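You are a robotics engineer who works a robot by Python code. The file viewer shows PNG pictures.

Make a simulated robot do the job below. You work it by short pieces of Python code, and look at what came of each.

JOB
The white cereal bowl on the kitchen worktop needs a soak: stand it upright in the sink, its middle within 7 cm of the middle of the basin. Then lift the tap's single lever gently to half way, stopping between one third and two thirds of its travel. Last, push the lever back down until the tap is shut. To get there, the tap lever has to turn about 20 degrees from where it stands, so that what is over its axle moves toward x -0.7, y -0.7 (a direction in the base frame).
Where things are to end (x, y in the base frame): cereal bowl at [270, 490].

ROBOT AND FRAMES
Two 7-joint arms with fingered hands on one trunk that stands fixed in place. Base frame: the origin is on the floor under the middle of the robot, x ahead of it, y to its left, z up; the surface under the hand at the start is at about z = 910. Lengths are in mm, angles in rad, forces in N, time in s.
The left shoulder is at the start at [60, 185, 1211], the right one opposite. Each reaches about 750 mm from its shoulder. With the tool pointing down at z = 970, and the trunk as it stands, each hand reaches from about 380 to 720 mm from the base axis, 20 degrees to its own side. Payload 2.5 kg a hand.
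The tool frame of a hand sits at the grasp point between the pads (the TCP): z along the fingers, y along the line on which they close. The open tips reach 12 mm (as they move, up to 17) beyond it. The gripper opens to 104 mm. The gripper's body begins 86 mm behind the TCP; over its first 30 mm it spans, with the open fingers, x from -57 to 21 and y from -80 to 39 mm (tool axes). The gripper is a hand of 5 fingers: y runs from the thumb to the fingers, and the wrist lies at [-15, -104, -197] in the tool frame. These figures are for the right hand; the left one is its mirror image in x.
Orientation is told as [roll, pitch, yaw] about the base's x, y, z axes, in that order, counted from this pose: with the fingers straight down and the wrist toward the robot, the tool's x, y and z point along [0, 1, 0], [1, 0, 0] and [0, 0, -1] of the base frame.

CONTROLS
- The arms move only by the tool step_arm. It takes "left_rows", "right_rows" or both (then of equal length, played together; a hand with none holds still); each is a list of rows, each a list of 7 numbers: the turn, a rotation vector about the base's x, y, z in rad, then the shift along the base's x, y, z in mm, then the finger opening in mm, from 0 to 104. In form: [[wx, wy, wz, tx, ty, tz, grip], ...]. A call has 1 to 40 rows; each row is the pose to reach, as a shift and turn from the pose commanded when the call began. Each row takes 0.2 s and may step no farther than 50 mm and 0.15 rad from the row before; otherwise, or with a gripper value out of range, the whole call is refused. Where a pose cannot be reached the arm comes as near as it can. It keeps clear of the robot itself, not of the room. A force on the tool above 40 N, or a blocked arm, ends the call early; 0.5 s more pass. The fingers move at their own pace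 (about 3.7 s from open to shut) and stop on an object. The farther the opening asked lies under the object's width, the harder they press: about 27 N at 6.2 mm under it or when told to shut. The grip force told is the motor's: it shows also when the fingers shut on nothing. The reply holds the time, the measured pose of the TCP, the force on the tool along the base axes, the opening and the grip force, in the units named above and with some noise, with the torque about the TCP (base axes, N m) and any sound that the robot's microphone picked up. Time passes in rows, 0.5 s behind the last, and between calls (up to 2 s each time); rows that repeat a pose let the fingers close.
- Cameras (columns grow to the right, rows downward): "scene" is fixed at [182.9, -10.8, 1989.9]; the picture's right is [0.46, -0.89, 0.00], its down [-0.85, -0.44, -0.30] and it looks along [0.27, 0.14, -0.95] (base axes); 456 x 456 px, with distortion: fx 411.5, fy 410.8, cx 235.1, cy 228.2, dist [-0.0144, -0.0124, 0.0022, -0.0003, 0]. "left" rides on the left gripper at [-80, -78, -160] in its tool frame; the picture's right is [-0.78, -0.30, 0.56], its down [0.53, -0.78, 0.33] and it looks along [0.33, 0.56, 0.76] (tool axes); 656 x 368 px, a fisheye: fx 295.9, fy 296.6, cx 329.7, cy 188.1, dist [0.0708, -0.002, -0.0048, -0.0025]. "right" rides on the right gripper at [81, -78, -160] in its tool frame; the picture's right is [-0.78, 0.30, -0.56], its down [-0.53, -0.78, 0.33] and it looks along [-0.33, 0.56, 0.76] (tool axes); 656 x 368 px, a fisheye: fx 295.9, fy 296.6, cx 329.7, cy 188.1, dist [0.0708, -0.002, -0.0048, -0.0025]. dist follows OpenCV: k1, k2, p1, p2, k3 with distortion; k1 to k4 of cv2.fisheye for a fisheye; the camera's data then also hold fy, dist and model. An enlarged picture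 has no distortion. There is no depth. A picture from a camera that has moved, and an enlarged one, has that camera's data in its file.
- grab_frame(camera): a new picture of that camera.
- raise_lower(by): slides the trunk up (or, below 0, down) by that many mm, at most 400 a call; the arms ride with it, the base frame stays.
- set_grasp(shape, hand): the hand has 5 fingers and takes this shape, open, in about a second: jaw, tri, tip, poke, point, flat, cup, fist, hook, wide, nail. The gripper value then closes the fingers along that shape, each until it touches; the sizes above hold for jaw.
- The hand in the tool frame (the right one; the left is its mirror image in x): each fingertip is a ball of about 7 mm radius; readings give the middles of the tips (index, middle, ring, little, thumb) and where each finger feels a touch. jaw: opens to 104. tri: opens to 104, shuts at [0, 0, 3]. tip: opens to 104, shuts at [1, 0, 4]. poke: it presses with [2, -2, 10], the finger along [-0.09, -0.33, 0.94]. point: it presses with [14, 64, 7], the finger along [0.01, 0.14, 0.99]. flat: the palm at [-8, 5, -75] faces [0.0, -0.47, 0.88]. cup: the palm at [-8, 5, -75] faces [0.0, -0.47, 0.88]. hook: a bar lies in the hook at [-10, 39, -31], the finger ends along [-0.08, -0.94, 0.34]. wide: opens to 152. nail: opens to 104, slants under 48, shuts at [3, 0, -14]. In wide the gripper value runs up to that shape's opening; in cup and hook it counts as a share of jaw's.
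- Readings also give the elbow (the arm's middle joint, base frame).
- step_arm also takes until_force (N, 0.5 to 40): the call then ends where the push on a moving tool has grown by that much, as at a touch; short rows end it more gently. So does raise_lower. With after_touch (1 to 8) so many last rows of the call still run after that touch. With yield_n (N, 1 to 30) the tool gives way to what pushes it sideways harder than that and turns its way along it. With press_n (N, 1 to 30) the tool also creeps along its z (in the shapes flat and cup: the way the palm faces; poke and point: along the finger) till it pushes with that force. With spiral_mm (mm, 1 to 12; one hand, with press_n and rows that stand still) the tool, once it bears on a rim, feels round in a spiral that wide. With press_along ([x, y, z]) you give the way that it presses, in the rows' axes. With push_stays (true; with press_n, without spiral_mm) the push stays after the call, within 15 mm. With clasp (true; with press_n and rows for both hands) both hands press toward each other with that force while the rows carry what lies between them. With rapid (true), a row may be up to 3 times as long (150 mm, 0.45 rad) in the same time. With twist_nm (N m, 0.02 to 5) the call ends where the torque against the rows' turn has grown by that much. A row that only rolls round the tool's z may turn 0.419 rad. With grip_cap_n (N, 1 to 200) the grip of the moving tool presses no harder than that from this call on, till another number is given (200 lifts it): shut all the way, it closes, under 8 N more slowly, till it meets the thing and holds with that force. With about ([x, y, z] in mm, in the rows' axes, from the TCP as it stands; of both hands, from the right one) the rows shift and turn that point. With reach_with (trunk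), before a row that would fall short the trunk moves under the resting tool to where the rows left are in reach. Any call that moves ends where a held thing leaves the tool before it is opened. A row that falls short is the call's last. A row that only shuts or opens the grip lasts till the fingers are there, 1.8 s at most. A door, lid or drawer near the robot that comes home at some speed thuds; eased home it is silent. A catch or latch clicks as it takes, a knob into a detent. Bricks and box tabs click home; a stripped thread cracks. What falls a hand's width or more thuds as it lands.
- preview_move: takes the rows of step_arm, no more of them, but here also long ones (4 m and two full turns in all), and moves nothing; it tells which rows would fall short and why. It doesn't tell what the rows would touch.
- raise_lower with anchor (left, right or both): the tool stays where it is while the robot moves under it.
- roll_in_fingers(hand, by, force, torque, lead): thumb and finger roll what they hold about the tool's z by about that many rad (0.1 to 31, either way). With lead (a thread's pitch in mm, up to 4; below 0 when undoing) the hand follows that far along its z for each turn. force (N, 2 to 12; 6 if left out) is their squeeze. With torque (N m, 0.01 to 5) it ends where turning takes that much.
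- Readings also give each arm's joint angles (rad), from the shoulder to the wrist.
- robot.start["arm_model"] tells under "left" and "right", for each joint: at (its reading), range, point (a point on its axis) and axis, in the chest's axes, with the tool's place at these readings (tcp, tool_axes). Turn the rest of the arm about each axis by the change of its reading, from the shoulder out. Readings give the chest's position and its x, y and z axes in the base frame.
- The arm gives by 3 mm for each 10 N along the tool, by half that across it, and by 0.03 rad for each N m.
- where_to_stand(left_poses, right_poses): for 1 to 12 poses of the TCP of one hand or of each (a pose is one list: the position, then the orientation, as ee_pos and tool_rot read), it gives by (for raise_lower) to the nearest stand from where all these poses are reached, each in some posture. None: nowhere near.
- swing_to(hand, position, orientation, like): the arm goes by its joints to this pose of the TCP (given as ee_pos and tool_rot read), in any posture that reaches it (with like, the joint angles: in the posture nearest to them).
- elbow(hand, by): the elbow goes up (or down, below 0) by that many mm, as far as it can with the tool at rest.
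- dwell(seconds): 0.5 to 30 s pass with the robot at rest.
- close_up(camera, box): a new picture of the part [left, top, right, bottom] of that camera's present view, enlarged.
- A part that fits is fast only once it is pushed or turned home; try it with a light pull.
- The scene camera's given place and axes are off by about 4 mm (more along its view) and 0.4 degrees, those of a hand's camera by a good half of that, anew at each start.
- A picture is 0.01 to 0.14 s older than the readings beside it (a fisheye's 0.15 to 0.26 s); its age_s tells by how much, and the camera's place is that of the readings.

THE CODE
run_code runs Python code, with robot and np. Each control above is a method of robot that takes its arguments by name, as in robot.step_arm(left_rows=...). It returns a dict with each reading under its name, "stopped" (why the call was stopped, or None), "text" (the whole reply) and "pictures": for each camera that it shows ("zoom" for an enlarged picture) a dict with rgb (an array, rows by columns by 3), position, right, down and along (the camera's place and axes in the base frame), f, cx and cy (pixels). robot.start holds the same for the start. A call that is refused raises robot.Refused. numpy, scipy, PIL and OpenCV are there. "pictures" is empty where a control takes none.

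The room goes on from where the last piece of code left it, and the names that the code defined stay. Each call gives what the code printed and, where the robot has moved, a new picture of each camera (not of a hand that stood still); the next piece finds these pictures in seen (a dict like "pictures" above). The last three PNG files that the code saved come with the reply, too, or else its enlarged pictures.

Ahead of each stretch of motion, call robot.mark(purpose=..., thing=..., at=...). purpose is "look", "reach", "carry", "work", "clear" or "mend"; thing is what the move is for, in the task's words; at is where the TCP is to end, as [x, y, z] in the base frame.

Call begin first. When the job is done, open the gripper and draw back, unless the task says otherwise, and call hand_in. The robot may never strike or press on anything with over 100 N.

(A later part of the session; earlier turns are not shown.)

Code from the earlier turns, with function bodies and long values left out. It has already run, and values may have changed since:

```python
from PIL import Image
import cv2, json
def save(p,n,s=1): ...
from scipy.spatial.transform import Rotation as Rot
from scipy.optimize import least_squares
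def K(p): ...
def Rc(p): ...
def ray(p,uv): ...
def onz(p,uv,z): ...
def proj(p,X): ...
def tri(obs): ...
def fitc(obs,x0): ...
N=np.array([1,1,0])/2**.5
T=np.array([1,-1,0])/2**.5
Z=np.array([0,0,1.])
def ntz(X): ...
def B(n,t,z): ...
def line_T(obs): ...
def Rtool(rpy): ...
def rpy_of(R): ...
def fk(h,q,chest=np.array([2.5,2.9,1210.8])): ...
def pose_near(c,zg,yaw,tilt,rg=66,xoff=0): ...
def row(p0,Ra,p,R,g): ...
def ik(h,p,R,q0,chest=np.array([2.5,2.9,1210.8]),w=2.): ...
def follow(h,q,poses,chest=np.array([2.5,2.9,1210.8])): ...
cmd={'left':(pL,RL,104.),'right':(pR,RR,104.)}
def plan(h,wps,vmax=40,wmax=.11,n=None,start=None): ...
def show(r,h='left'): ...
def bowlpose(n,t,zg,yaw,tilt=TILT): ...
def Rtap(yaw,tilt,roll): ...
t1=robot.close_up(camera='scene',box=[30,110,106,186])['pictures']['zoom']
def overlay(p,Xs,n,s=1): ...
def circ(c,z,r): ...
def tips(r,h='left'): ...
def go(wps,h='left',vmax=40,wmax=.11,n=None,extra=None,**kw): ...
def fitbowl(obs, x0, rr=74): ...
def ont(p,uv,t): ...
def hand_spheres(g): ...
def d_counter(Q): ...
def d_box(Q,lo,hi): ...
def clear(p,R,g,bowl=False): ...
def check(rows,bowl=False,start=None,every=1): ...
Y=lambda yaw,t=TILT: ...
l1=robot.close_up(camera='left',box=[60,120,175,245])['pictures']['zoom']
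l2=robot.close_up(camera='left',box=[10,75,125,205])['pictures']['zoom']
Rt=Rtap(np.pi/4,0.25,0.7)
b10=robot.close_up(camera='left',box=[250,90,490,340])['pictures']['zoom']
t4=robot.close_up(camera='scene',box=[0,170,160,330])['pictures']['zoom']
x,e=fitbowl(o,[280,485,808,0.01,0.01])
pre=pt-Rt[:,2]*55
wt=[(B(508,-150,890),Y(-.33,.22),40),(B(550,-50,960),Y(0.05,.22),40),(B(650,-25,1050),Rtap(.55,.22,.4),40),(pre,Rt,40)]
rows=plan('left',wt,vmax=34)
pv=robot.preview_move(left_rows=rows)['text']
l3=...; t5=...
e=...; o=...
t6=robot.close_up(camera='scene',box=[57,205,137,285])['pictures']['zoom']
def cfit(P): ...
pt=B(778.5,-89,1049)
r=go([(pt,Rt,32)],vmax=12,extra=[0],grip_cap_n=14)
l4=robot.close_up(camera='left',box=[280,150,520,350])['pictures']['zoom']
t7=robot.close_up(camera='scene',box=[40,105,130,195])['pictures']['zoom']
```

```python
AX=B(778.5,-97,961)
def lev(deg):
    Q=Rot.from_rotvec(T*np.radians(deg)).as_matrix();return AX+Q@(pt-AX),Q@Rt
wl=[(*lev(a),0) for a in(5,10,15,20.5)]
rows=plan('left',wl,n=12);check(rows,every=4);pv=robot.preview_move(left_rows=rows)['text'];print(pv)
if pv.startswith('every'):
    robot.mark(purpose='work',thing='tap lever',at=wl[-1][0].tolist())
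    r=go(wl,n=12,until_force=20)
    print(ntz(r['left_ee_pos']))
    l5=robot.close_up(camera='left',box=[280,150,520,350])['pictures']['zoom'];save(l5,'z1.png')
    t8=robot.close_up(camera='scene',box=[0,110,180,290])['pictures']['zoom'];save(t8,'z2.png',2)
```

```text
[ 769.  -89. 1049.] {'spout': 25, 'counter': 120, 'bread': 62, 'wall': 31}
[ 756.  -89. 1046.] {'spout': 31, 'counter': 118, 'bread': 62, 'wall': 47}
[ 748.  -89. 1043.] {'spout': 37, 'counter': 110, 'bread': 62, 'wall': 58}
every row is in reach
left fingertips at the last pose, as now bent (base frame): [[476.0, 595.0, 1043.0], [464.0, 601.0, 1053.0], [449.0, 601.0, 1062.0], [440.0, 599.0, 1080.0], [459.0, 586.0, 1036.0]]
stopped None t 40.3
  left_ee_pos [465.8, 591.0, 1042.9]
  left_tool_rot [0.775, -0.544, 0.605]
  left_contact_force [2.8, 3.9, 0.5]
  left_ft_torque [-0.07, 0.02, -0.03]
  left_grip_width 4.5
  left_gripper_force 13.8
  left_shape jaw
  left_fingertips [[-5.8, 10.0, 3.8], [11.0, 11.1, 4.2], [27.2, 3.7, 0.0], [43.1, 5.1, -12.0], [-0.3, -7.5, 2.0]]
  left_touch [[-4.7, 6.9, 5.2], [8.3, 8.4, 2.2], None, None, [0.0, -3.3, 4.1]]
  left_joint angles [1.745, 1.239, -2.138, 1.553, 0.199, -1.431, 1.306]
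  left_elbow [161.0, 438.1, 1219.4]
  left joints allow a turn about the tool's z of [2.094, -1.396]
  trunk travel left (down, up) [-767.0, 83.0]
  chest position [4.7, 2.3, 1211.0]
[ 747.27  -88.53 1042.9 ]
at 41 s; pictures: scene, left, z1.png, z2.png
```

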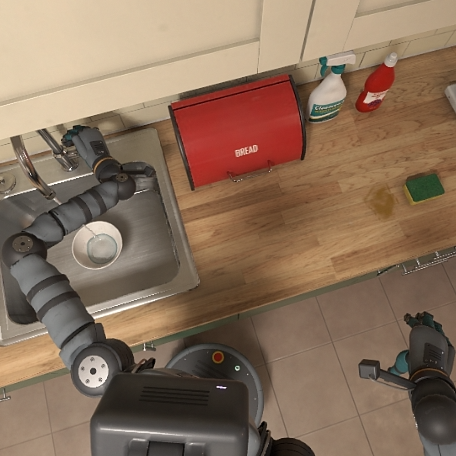

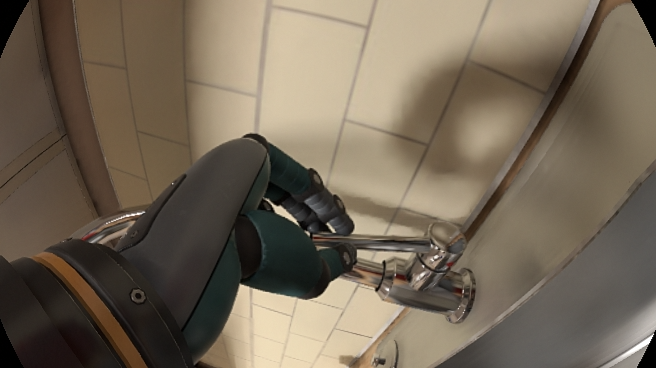

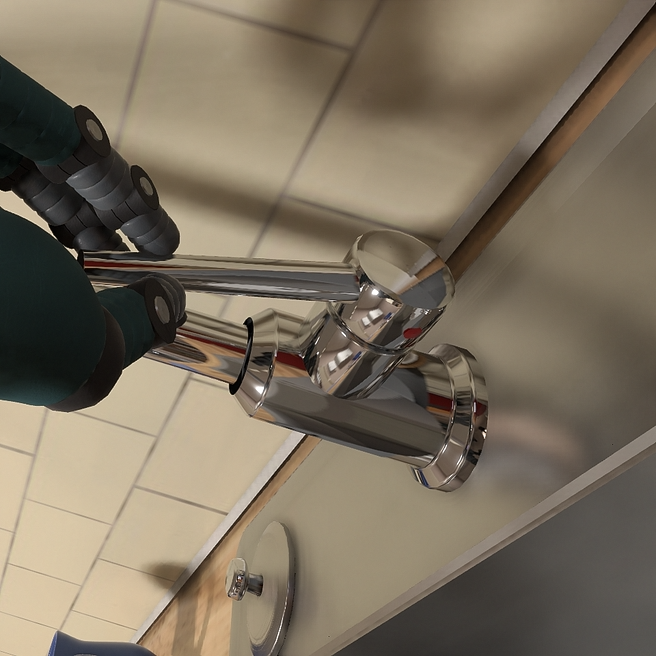

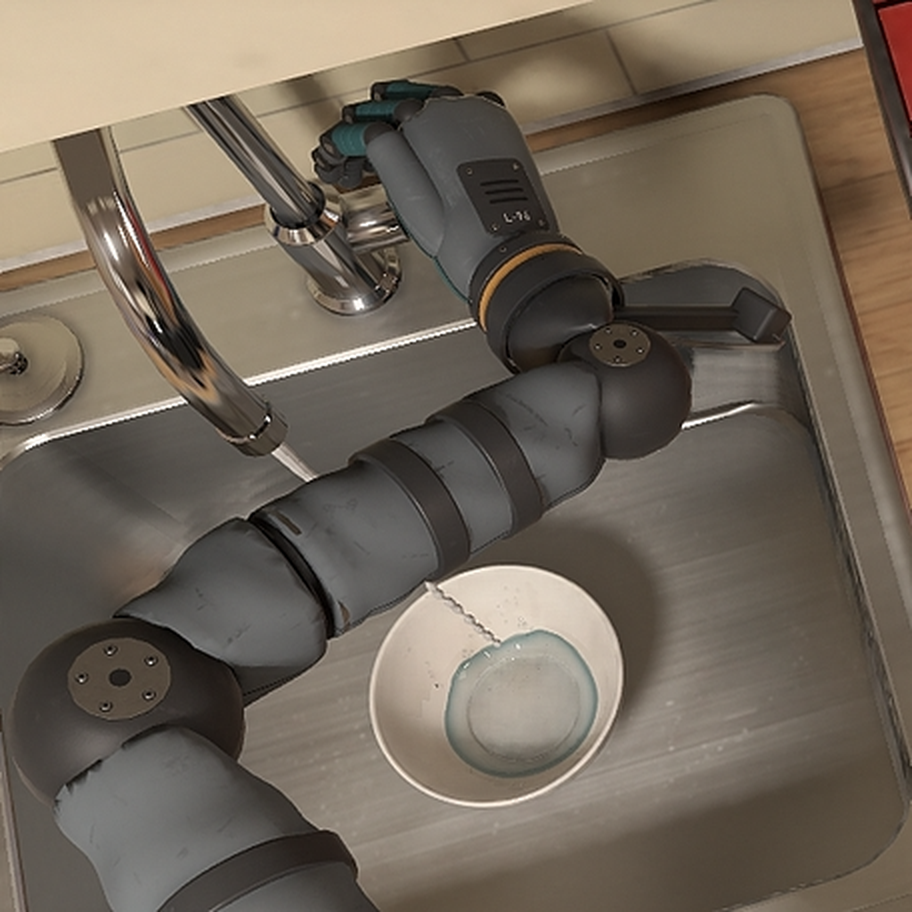

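```python
def ang(p,u1,u2):
    a_=ntz(ont(p,u1,-91));b_=ntz(ont(p,u2,-96));return np.degrees(np.arctan2(b_[0]-a_[0],a_[2]-b_[2]))
print('before',ang(l3,[330,321],[545,328]),'gripped',ang(l4,[200,275],[350,282]),'open',ang(l5,[200,273],[350,282]))
robot.mark(purpose='work',thing='tap lever',at=lev(-2.5)[0].tolist())
robot.dwell(seconds=1.5)
wl=[(*lev(a),0) for a in(15,10,5,1,-2.5)]
r=go(wl,n=13,until_force=20)
print(ntz(r['left_ee_pos']),ntz(r['left_contact_force']))
l6=robot.close_up(camera='left',box=[280,150,520,350])['pictures']['zoom'];save(l6,'z1.png')
t9=robot.close_up(camera='scene',box=[0,110,180,290])['pictures']['zoom'];save(t9,'z2.png',2)
```

```text
before 0.7258464554982789 gripped 1.7341656715333444 open 21.18147273365267
stopped None t 45.5
  left_ee_pos [487.9, 612.5, 1049.6]
  left_tool_rot [0.706, -0.148, 0.626]
  left_contact_force [-3.1, -3.5, -0.4]
  left_ft_torque [-0.08, 0.0, 0.05]
  left_grip_width 3.9
  left_gripper_force 14.1
  left_shape jaw
  left_fingertips [[-6.1, 8.2, 3.3], [11.5, 8.4, 3.6], [27.2, 3.7, 0.0], [43.1, 5.1, -12.0], [1.4, -10.4, 3.1]]
  left_touch [[-4.3, 4.2, 4.9], [7.5, 5.4, 0.8], None, None, [-0.1, -6.1, 3.8]]
  left_joint angles [1.813, 1.084, -2.063, 1.098, 0.735, -1.187, 0.73]
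  left_elbow [200.1, 413.9, 1236.9]
  left joints allow a turn about the tool's z of [0.873, -0.873]
  trunk travel left (down, up) [-767.0, 83.0]
  chest position [2.8, 0.1, 1213.0]
[ 778.1    -88.106 1049.6  ] [-4.667  0.283 -0.4  ]
at 45 s; pictures: scene, left, z1.png, z2.png
```

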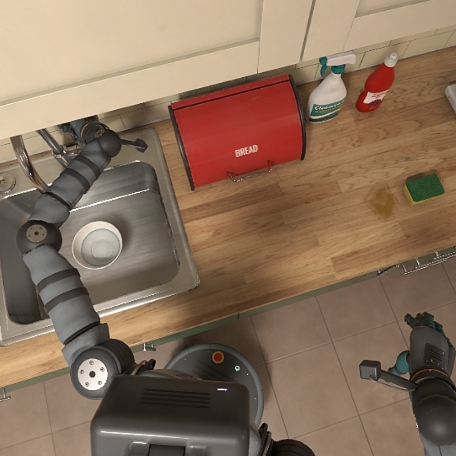

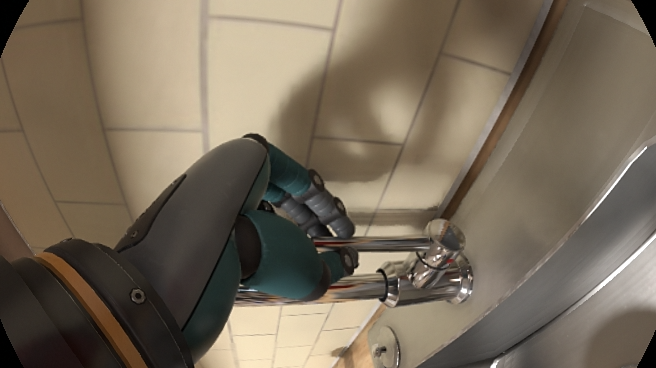

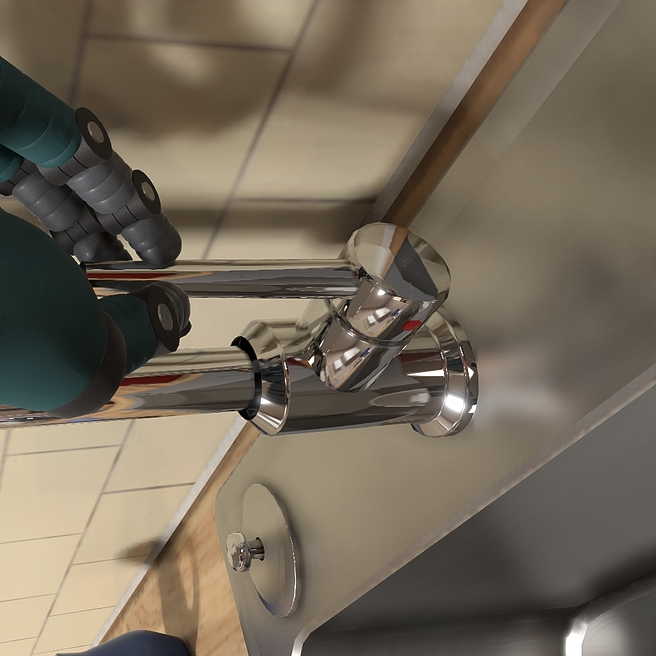

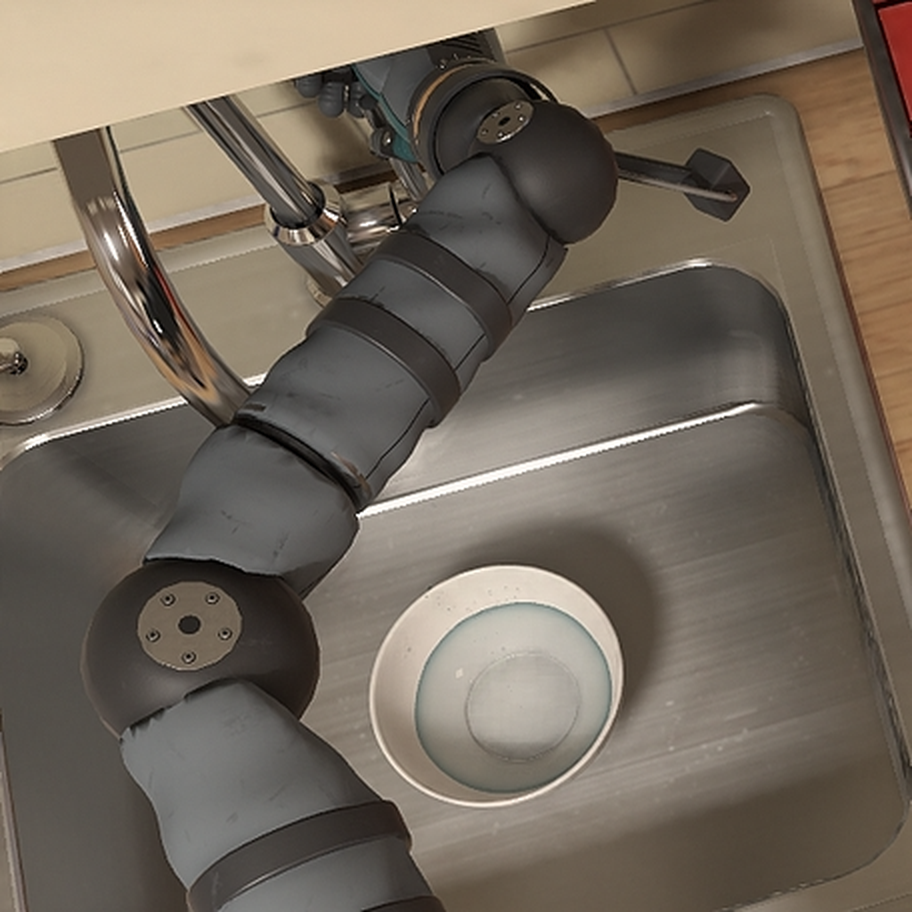

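```python
print('now',ang(l6,[200,278.5],[350,279]))
t10=robot.close_up(camera='scene',box=[40,105,130,195])['pictures']['zoom']
def crop(p,b,s): return cv2.resize(np.asarray(p['rgb']).astype(np.uint8)[b[1]:b[3],b[0]:b[2]],None,fx=s,fy=s,interpolation=cv2.INTER_CUBIC)
bx=[170,170,240,250];ims=[crop(p,bx,6) for p in(t5,t7,t10)]
for im in ims:
    for xx in range(0,420,60): 
        for yy in range(0,480,60): cv2.circle(im,(xx,yy),2,(255,0,0),-1)
Image.fromarray(np.hstack(ims)).save('z1.png')
# rectify the hand camera's views onto the lever's plane
def rect(p):
    nn,zz=np.meshgrid(np.arange(750,810,.15),np.arange(1075,935,-.15));tt=-96+(zz-975)*7/93
    X=nn[...,None]*N+tt[...,None]*T+zz[...,None]*Z;uv=proj(p,X.reshape(-1,3)).reshape(*nn.shape,2).astype(np.float32)
    im=cv2.remap(np.asarray(p['rgb']).astype(np.uint8),uv[...,0],uv[...,1],cv2.INTER_CUBIC)
    for xx in(150,240): im[::4,xx]=(255,0,0)
    return im
Image.fromarray(np.hstack([rect(p) for p in(l3,l4,l6)])).save('z2.png')
```

```text
now 1.514582471616681
at 45 s; pictures: z1.png, z2.png
```

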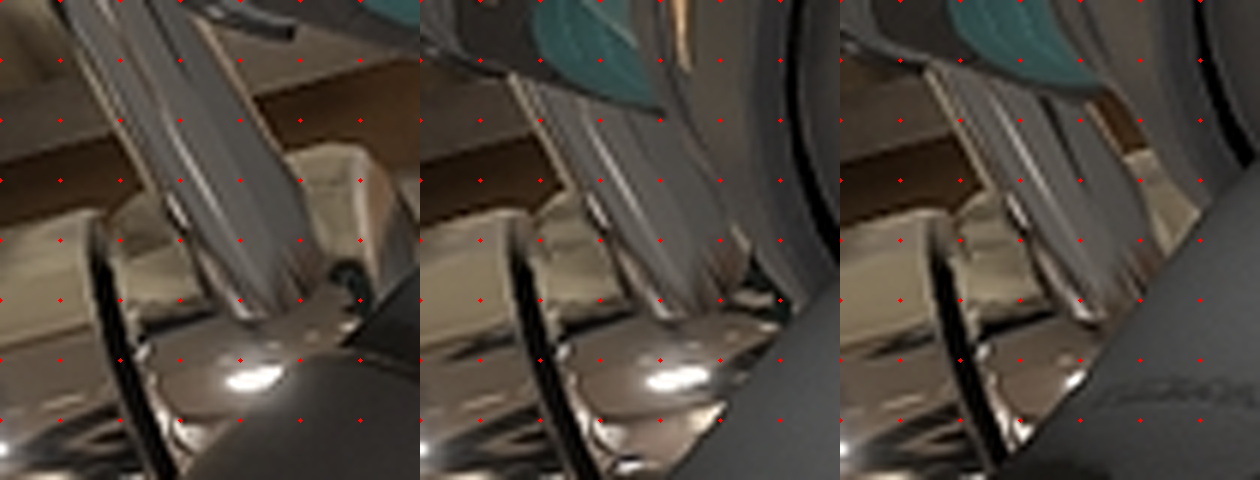

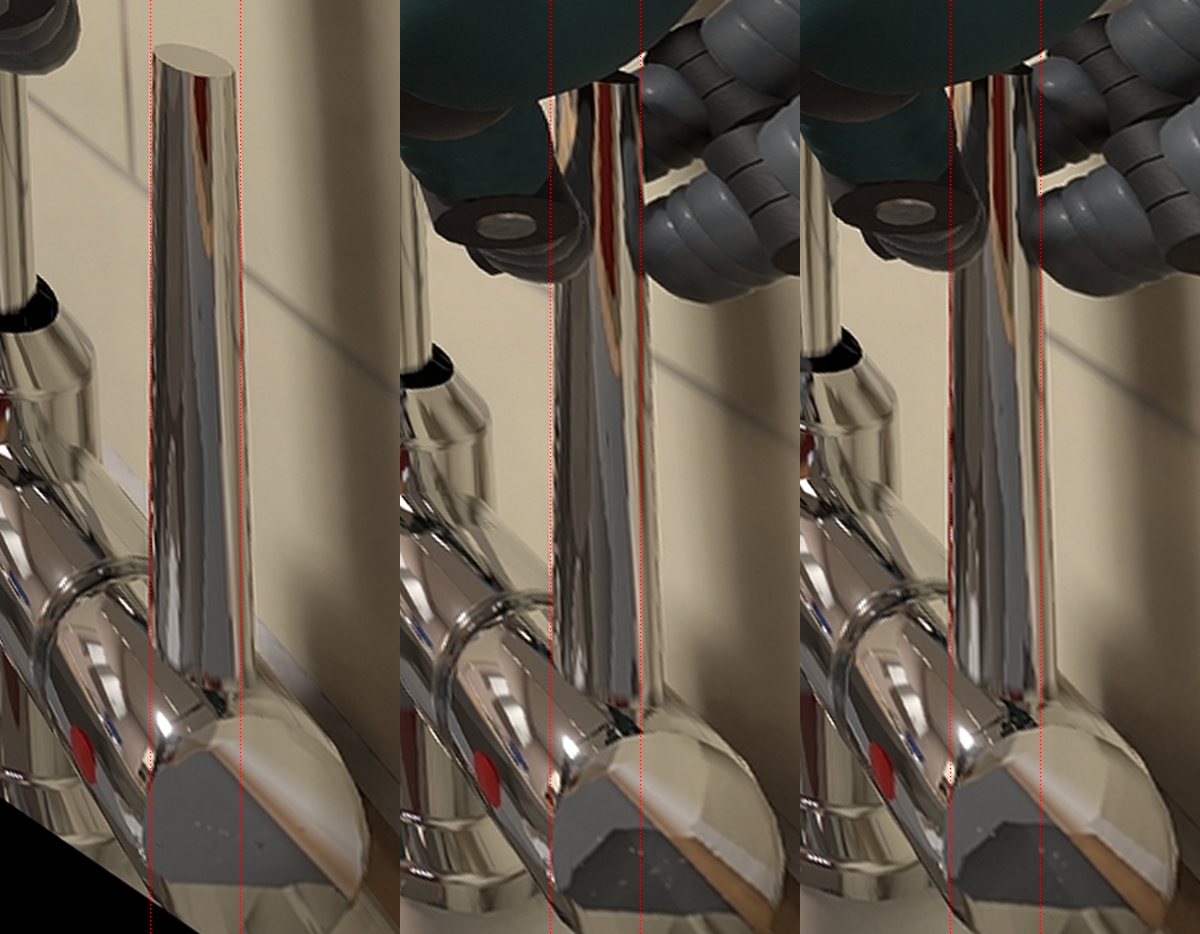

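```python
p0,Ra,_=cmd['left'];fin=B(610,10,1125);Rf=Rtap(.6,.22,.45)
rows=[[0]*6+[34]]+plan('left',[(p0-Ra[:,2]*55,Ra,38),(B(700,-25,1115),Rtap(.72,.22,.6),70),(fin,Rf,104)],vmax=20,start=(p0,Ra,34))
check(rows,every=2);pv=robot.preview_move(left_rows=rows)['text'];print(pv)
if pv.startswith('every'):
    robot.mark(purpose='clear',thing='tap lever',at=fin.tolist())
    r=robot.step_arm(left_rows=rows);show(r);cmd['left']=(fin,Rf,104)
    t11=robot.close_up(camera='scene',box=[30,110,106,186])['pictures']['zoom']
    Image.fromarray(np.hstack([np.asarray(t1['rgb']),np.asarray(t11['rgb'])]).astype(np.uint8)).save('z1.png')
    t12=robot.close_up(camera='scene',box=[0,110,180,290])['pictures']['zoom'];save(t12,'z2.png',2)
    g=lambda p:cv2.cvtColor(np.asarray(p['rgb']).astype(np.uint8),cv2.COLOR_RGB2GRAY)
    m=cv2.matchTemplate(g(t11)[85:165,220:295],g(t1)[102:145,238:275],cv2.TM_CCOEFF_NORMED);_,mx,_,loc=cv2.minMaxLoc(m);print('lever top shift px',loc[0]-18,loc[1]-17,mx)
```

```text
[ 782.  -85. 1054.] {'spout': 35, 'counter': 125, 'bread': 59, 'wall': 4}
[ 779.  -67. 1076.] {'spout': 51, 'counter': 147, 'bread': 49, 'wall': 7}
[ 762.  -48. 1096.] {'spout': 68, 'counter': 167, 'bread': 46, 'wall': 23}
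[ 728.  -35. 1109.] {'spout': 83, 'counter': 182, 'bread': 56, 'wall': 52}
[ 692.  -22. 1116.] {'spout': 103, 'counter': 194, 'bread': 67, 'wall': 83}
[ 658.   -8. 1122.] {'spout': 120, 'counter': 203, 'bread': 84, 'wall': 112}
[ 625.    4. 1125.] {'spout': 125, 'counter': 205, 'bread': 110, 'wall': 140}
[ 610.   10. 1125.] {'spout': 129, 'counter': 203, 'bread': 109, 'wall': 153}
every row is in reach
left fingertips at the last pose, as now bent (base frame): [[448.0, 423.0, 1121.0], [439.0, 436.0, 1128.0], [428.0, 444.0, 1138.0], [422.0, 451.0, 1156.0], [428.0, 418.0, 1120.0]]
stopped None t 51.1
  left_ee_pos [439.3, 422.0, 1125.7]
  left_tool_rot [0.465, -0.202, 0.508]
  left_contact_force [0.2, 0.0, -0.1]
  left_ft_torque [0.0, 0.01, -0.02]
  left_grip_width 98.6
  left_gripper_force 0.1
  left_shape jaw
  left_fingertips [[-5.4, 58.0, 2.9], [11.0, 59.3, 4.1], [27.9, 58.7, 0.2], [43.0, 56.7, -19.1], [0.0, -59.8, 0.9]]
  left_joint angles [2.087, 1.279, -1.887, 2.0, 0.815, -1.714, 0.976]
  left_elbow [148.8, 440.3, 1255.8]
  left joints allow a turn about the tool's z of [2.443, -1.571]
  trunk travel left (down, up) [-768.0, 82.0]
  chest position [2.9, 0.2, 1212.6]
lever top shift px 0 0 0.9493278861045837
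at 51 s; pictures: scene, left, z1.png, z2.png
```

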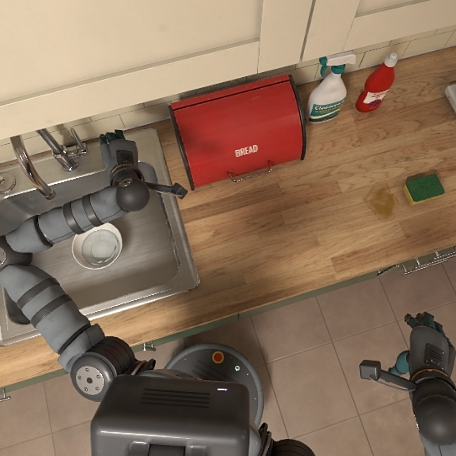

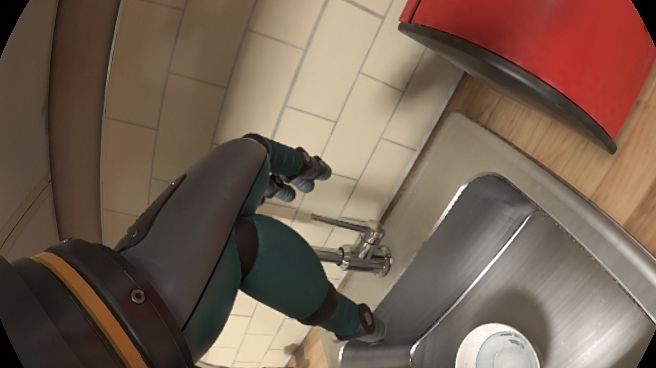

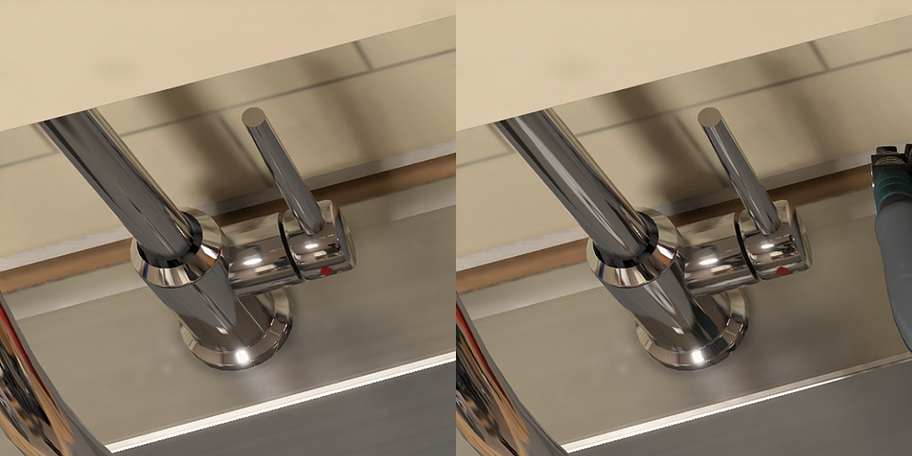

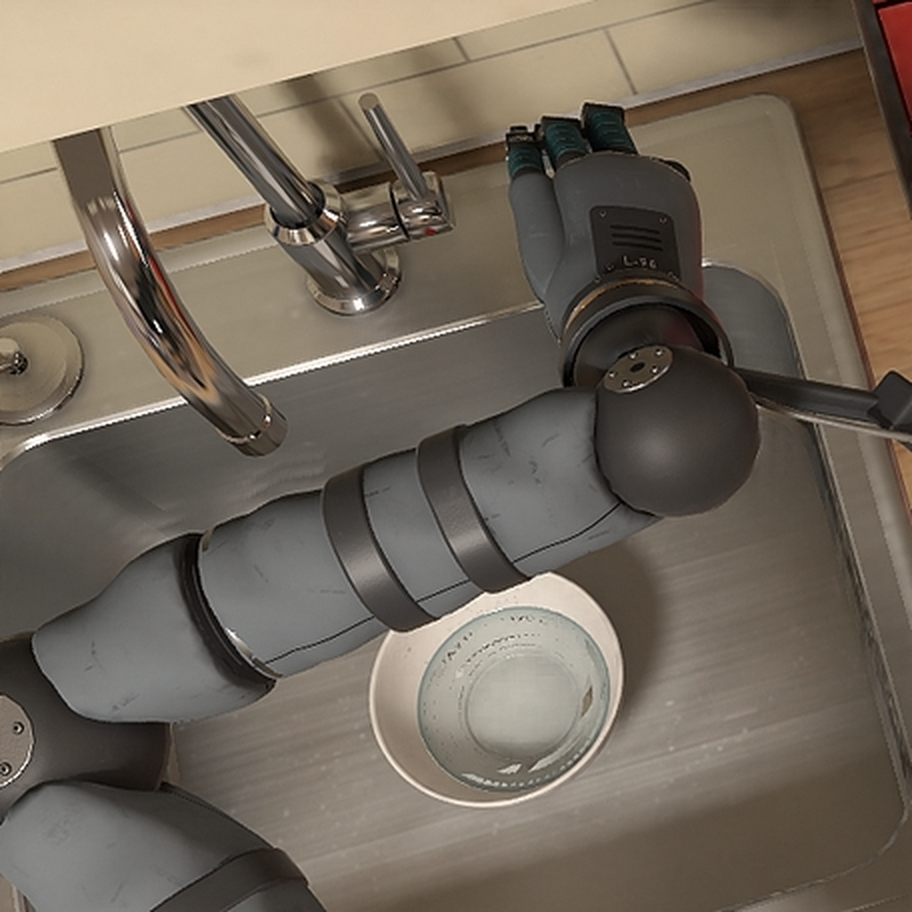

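Request:
hand_in()

```text
Handed in.
```

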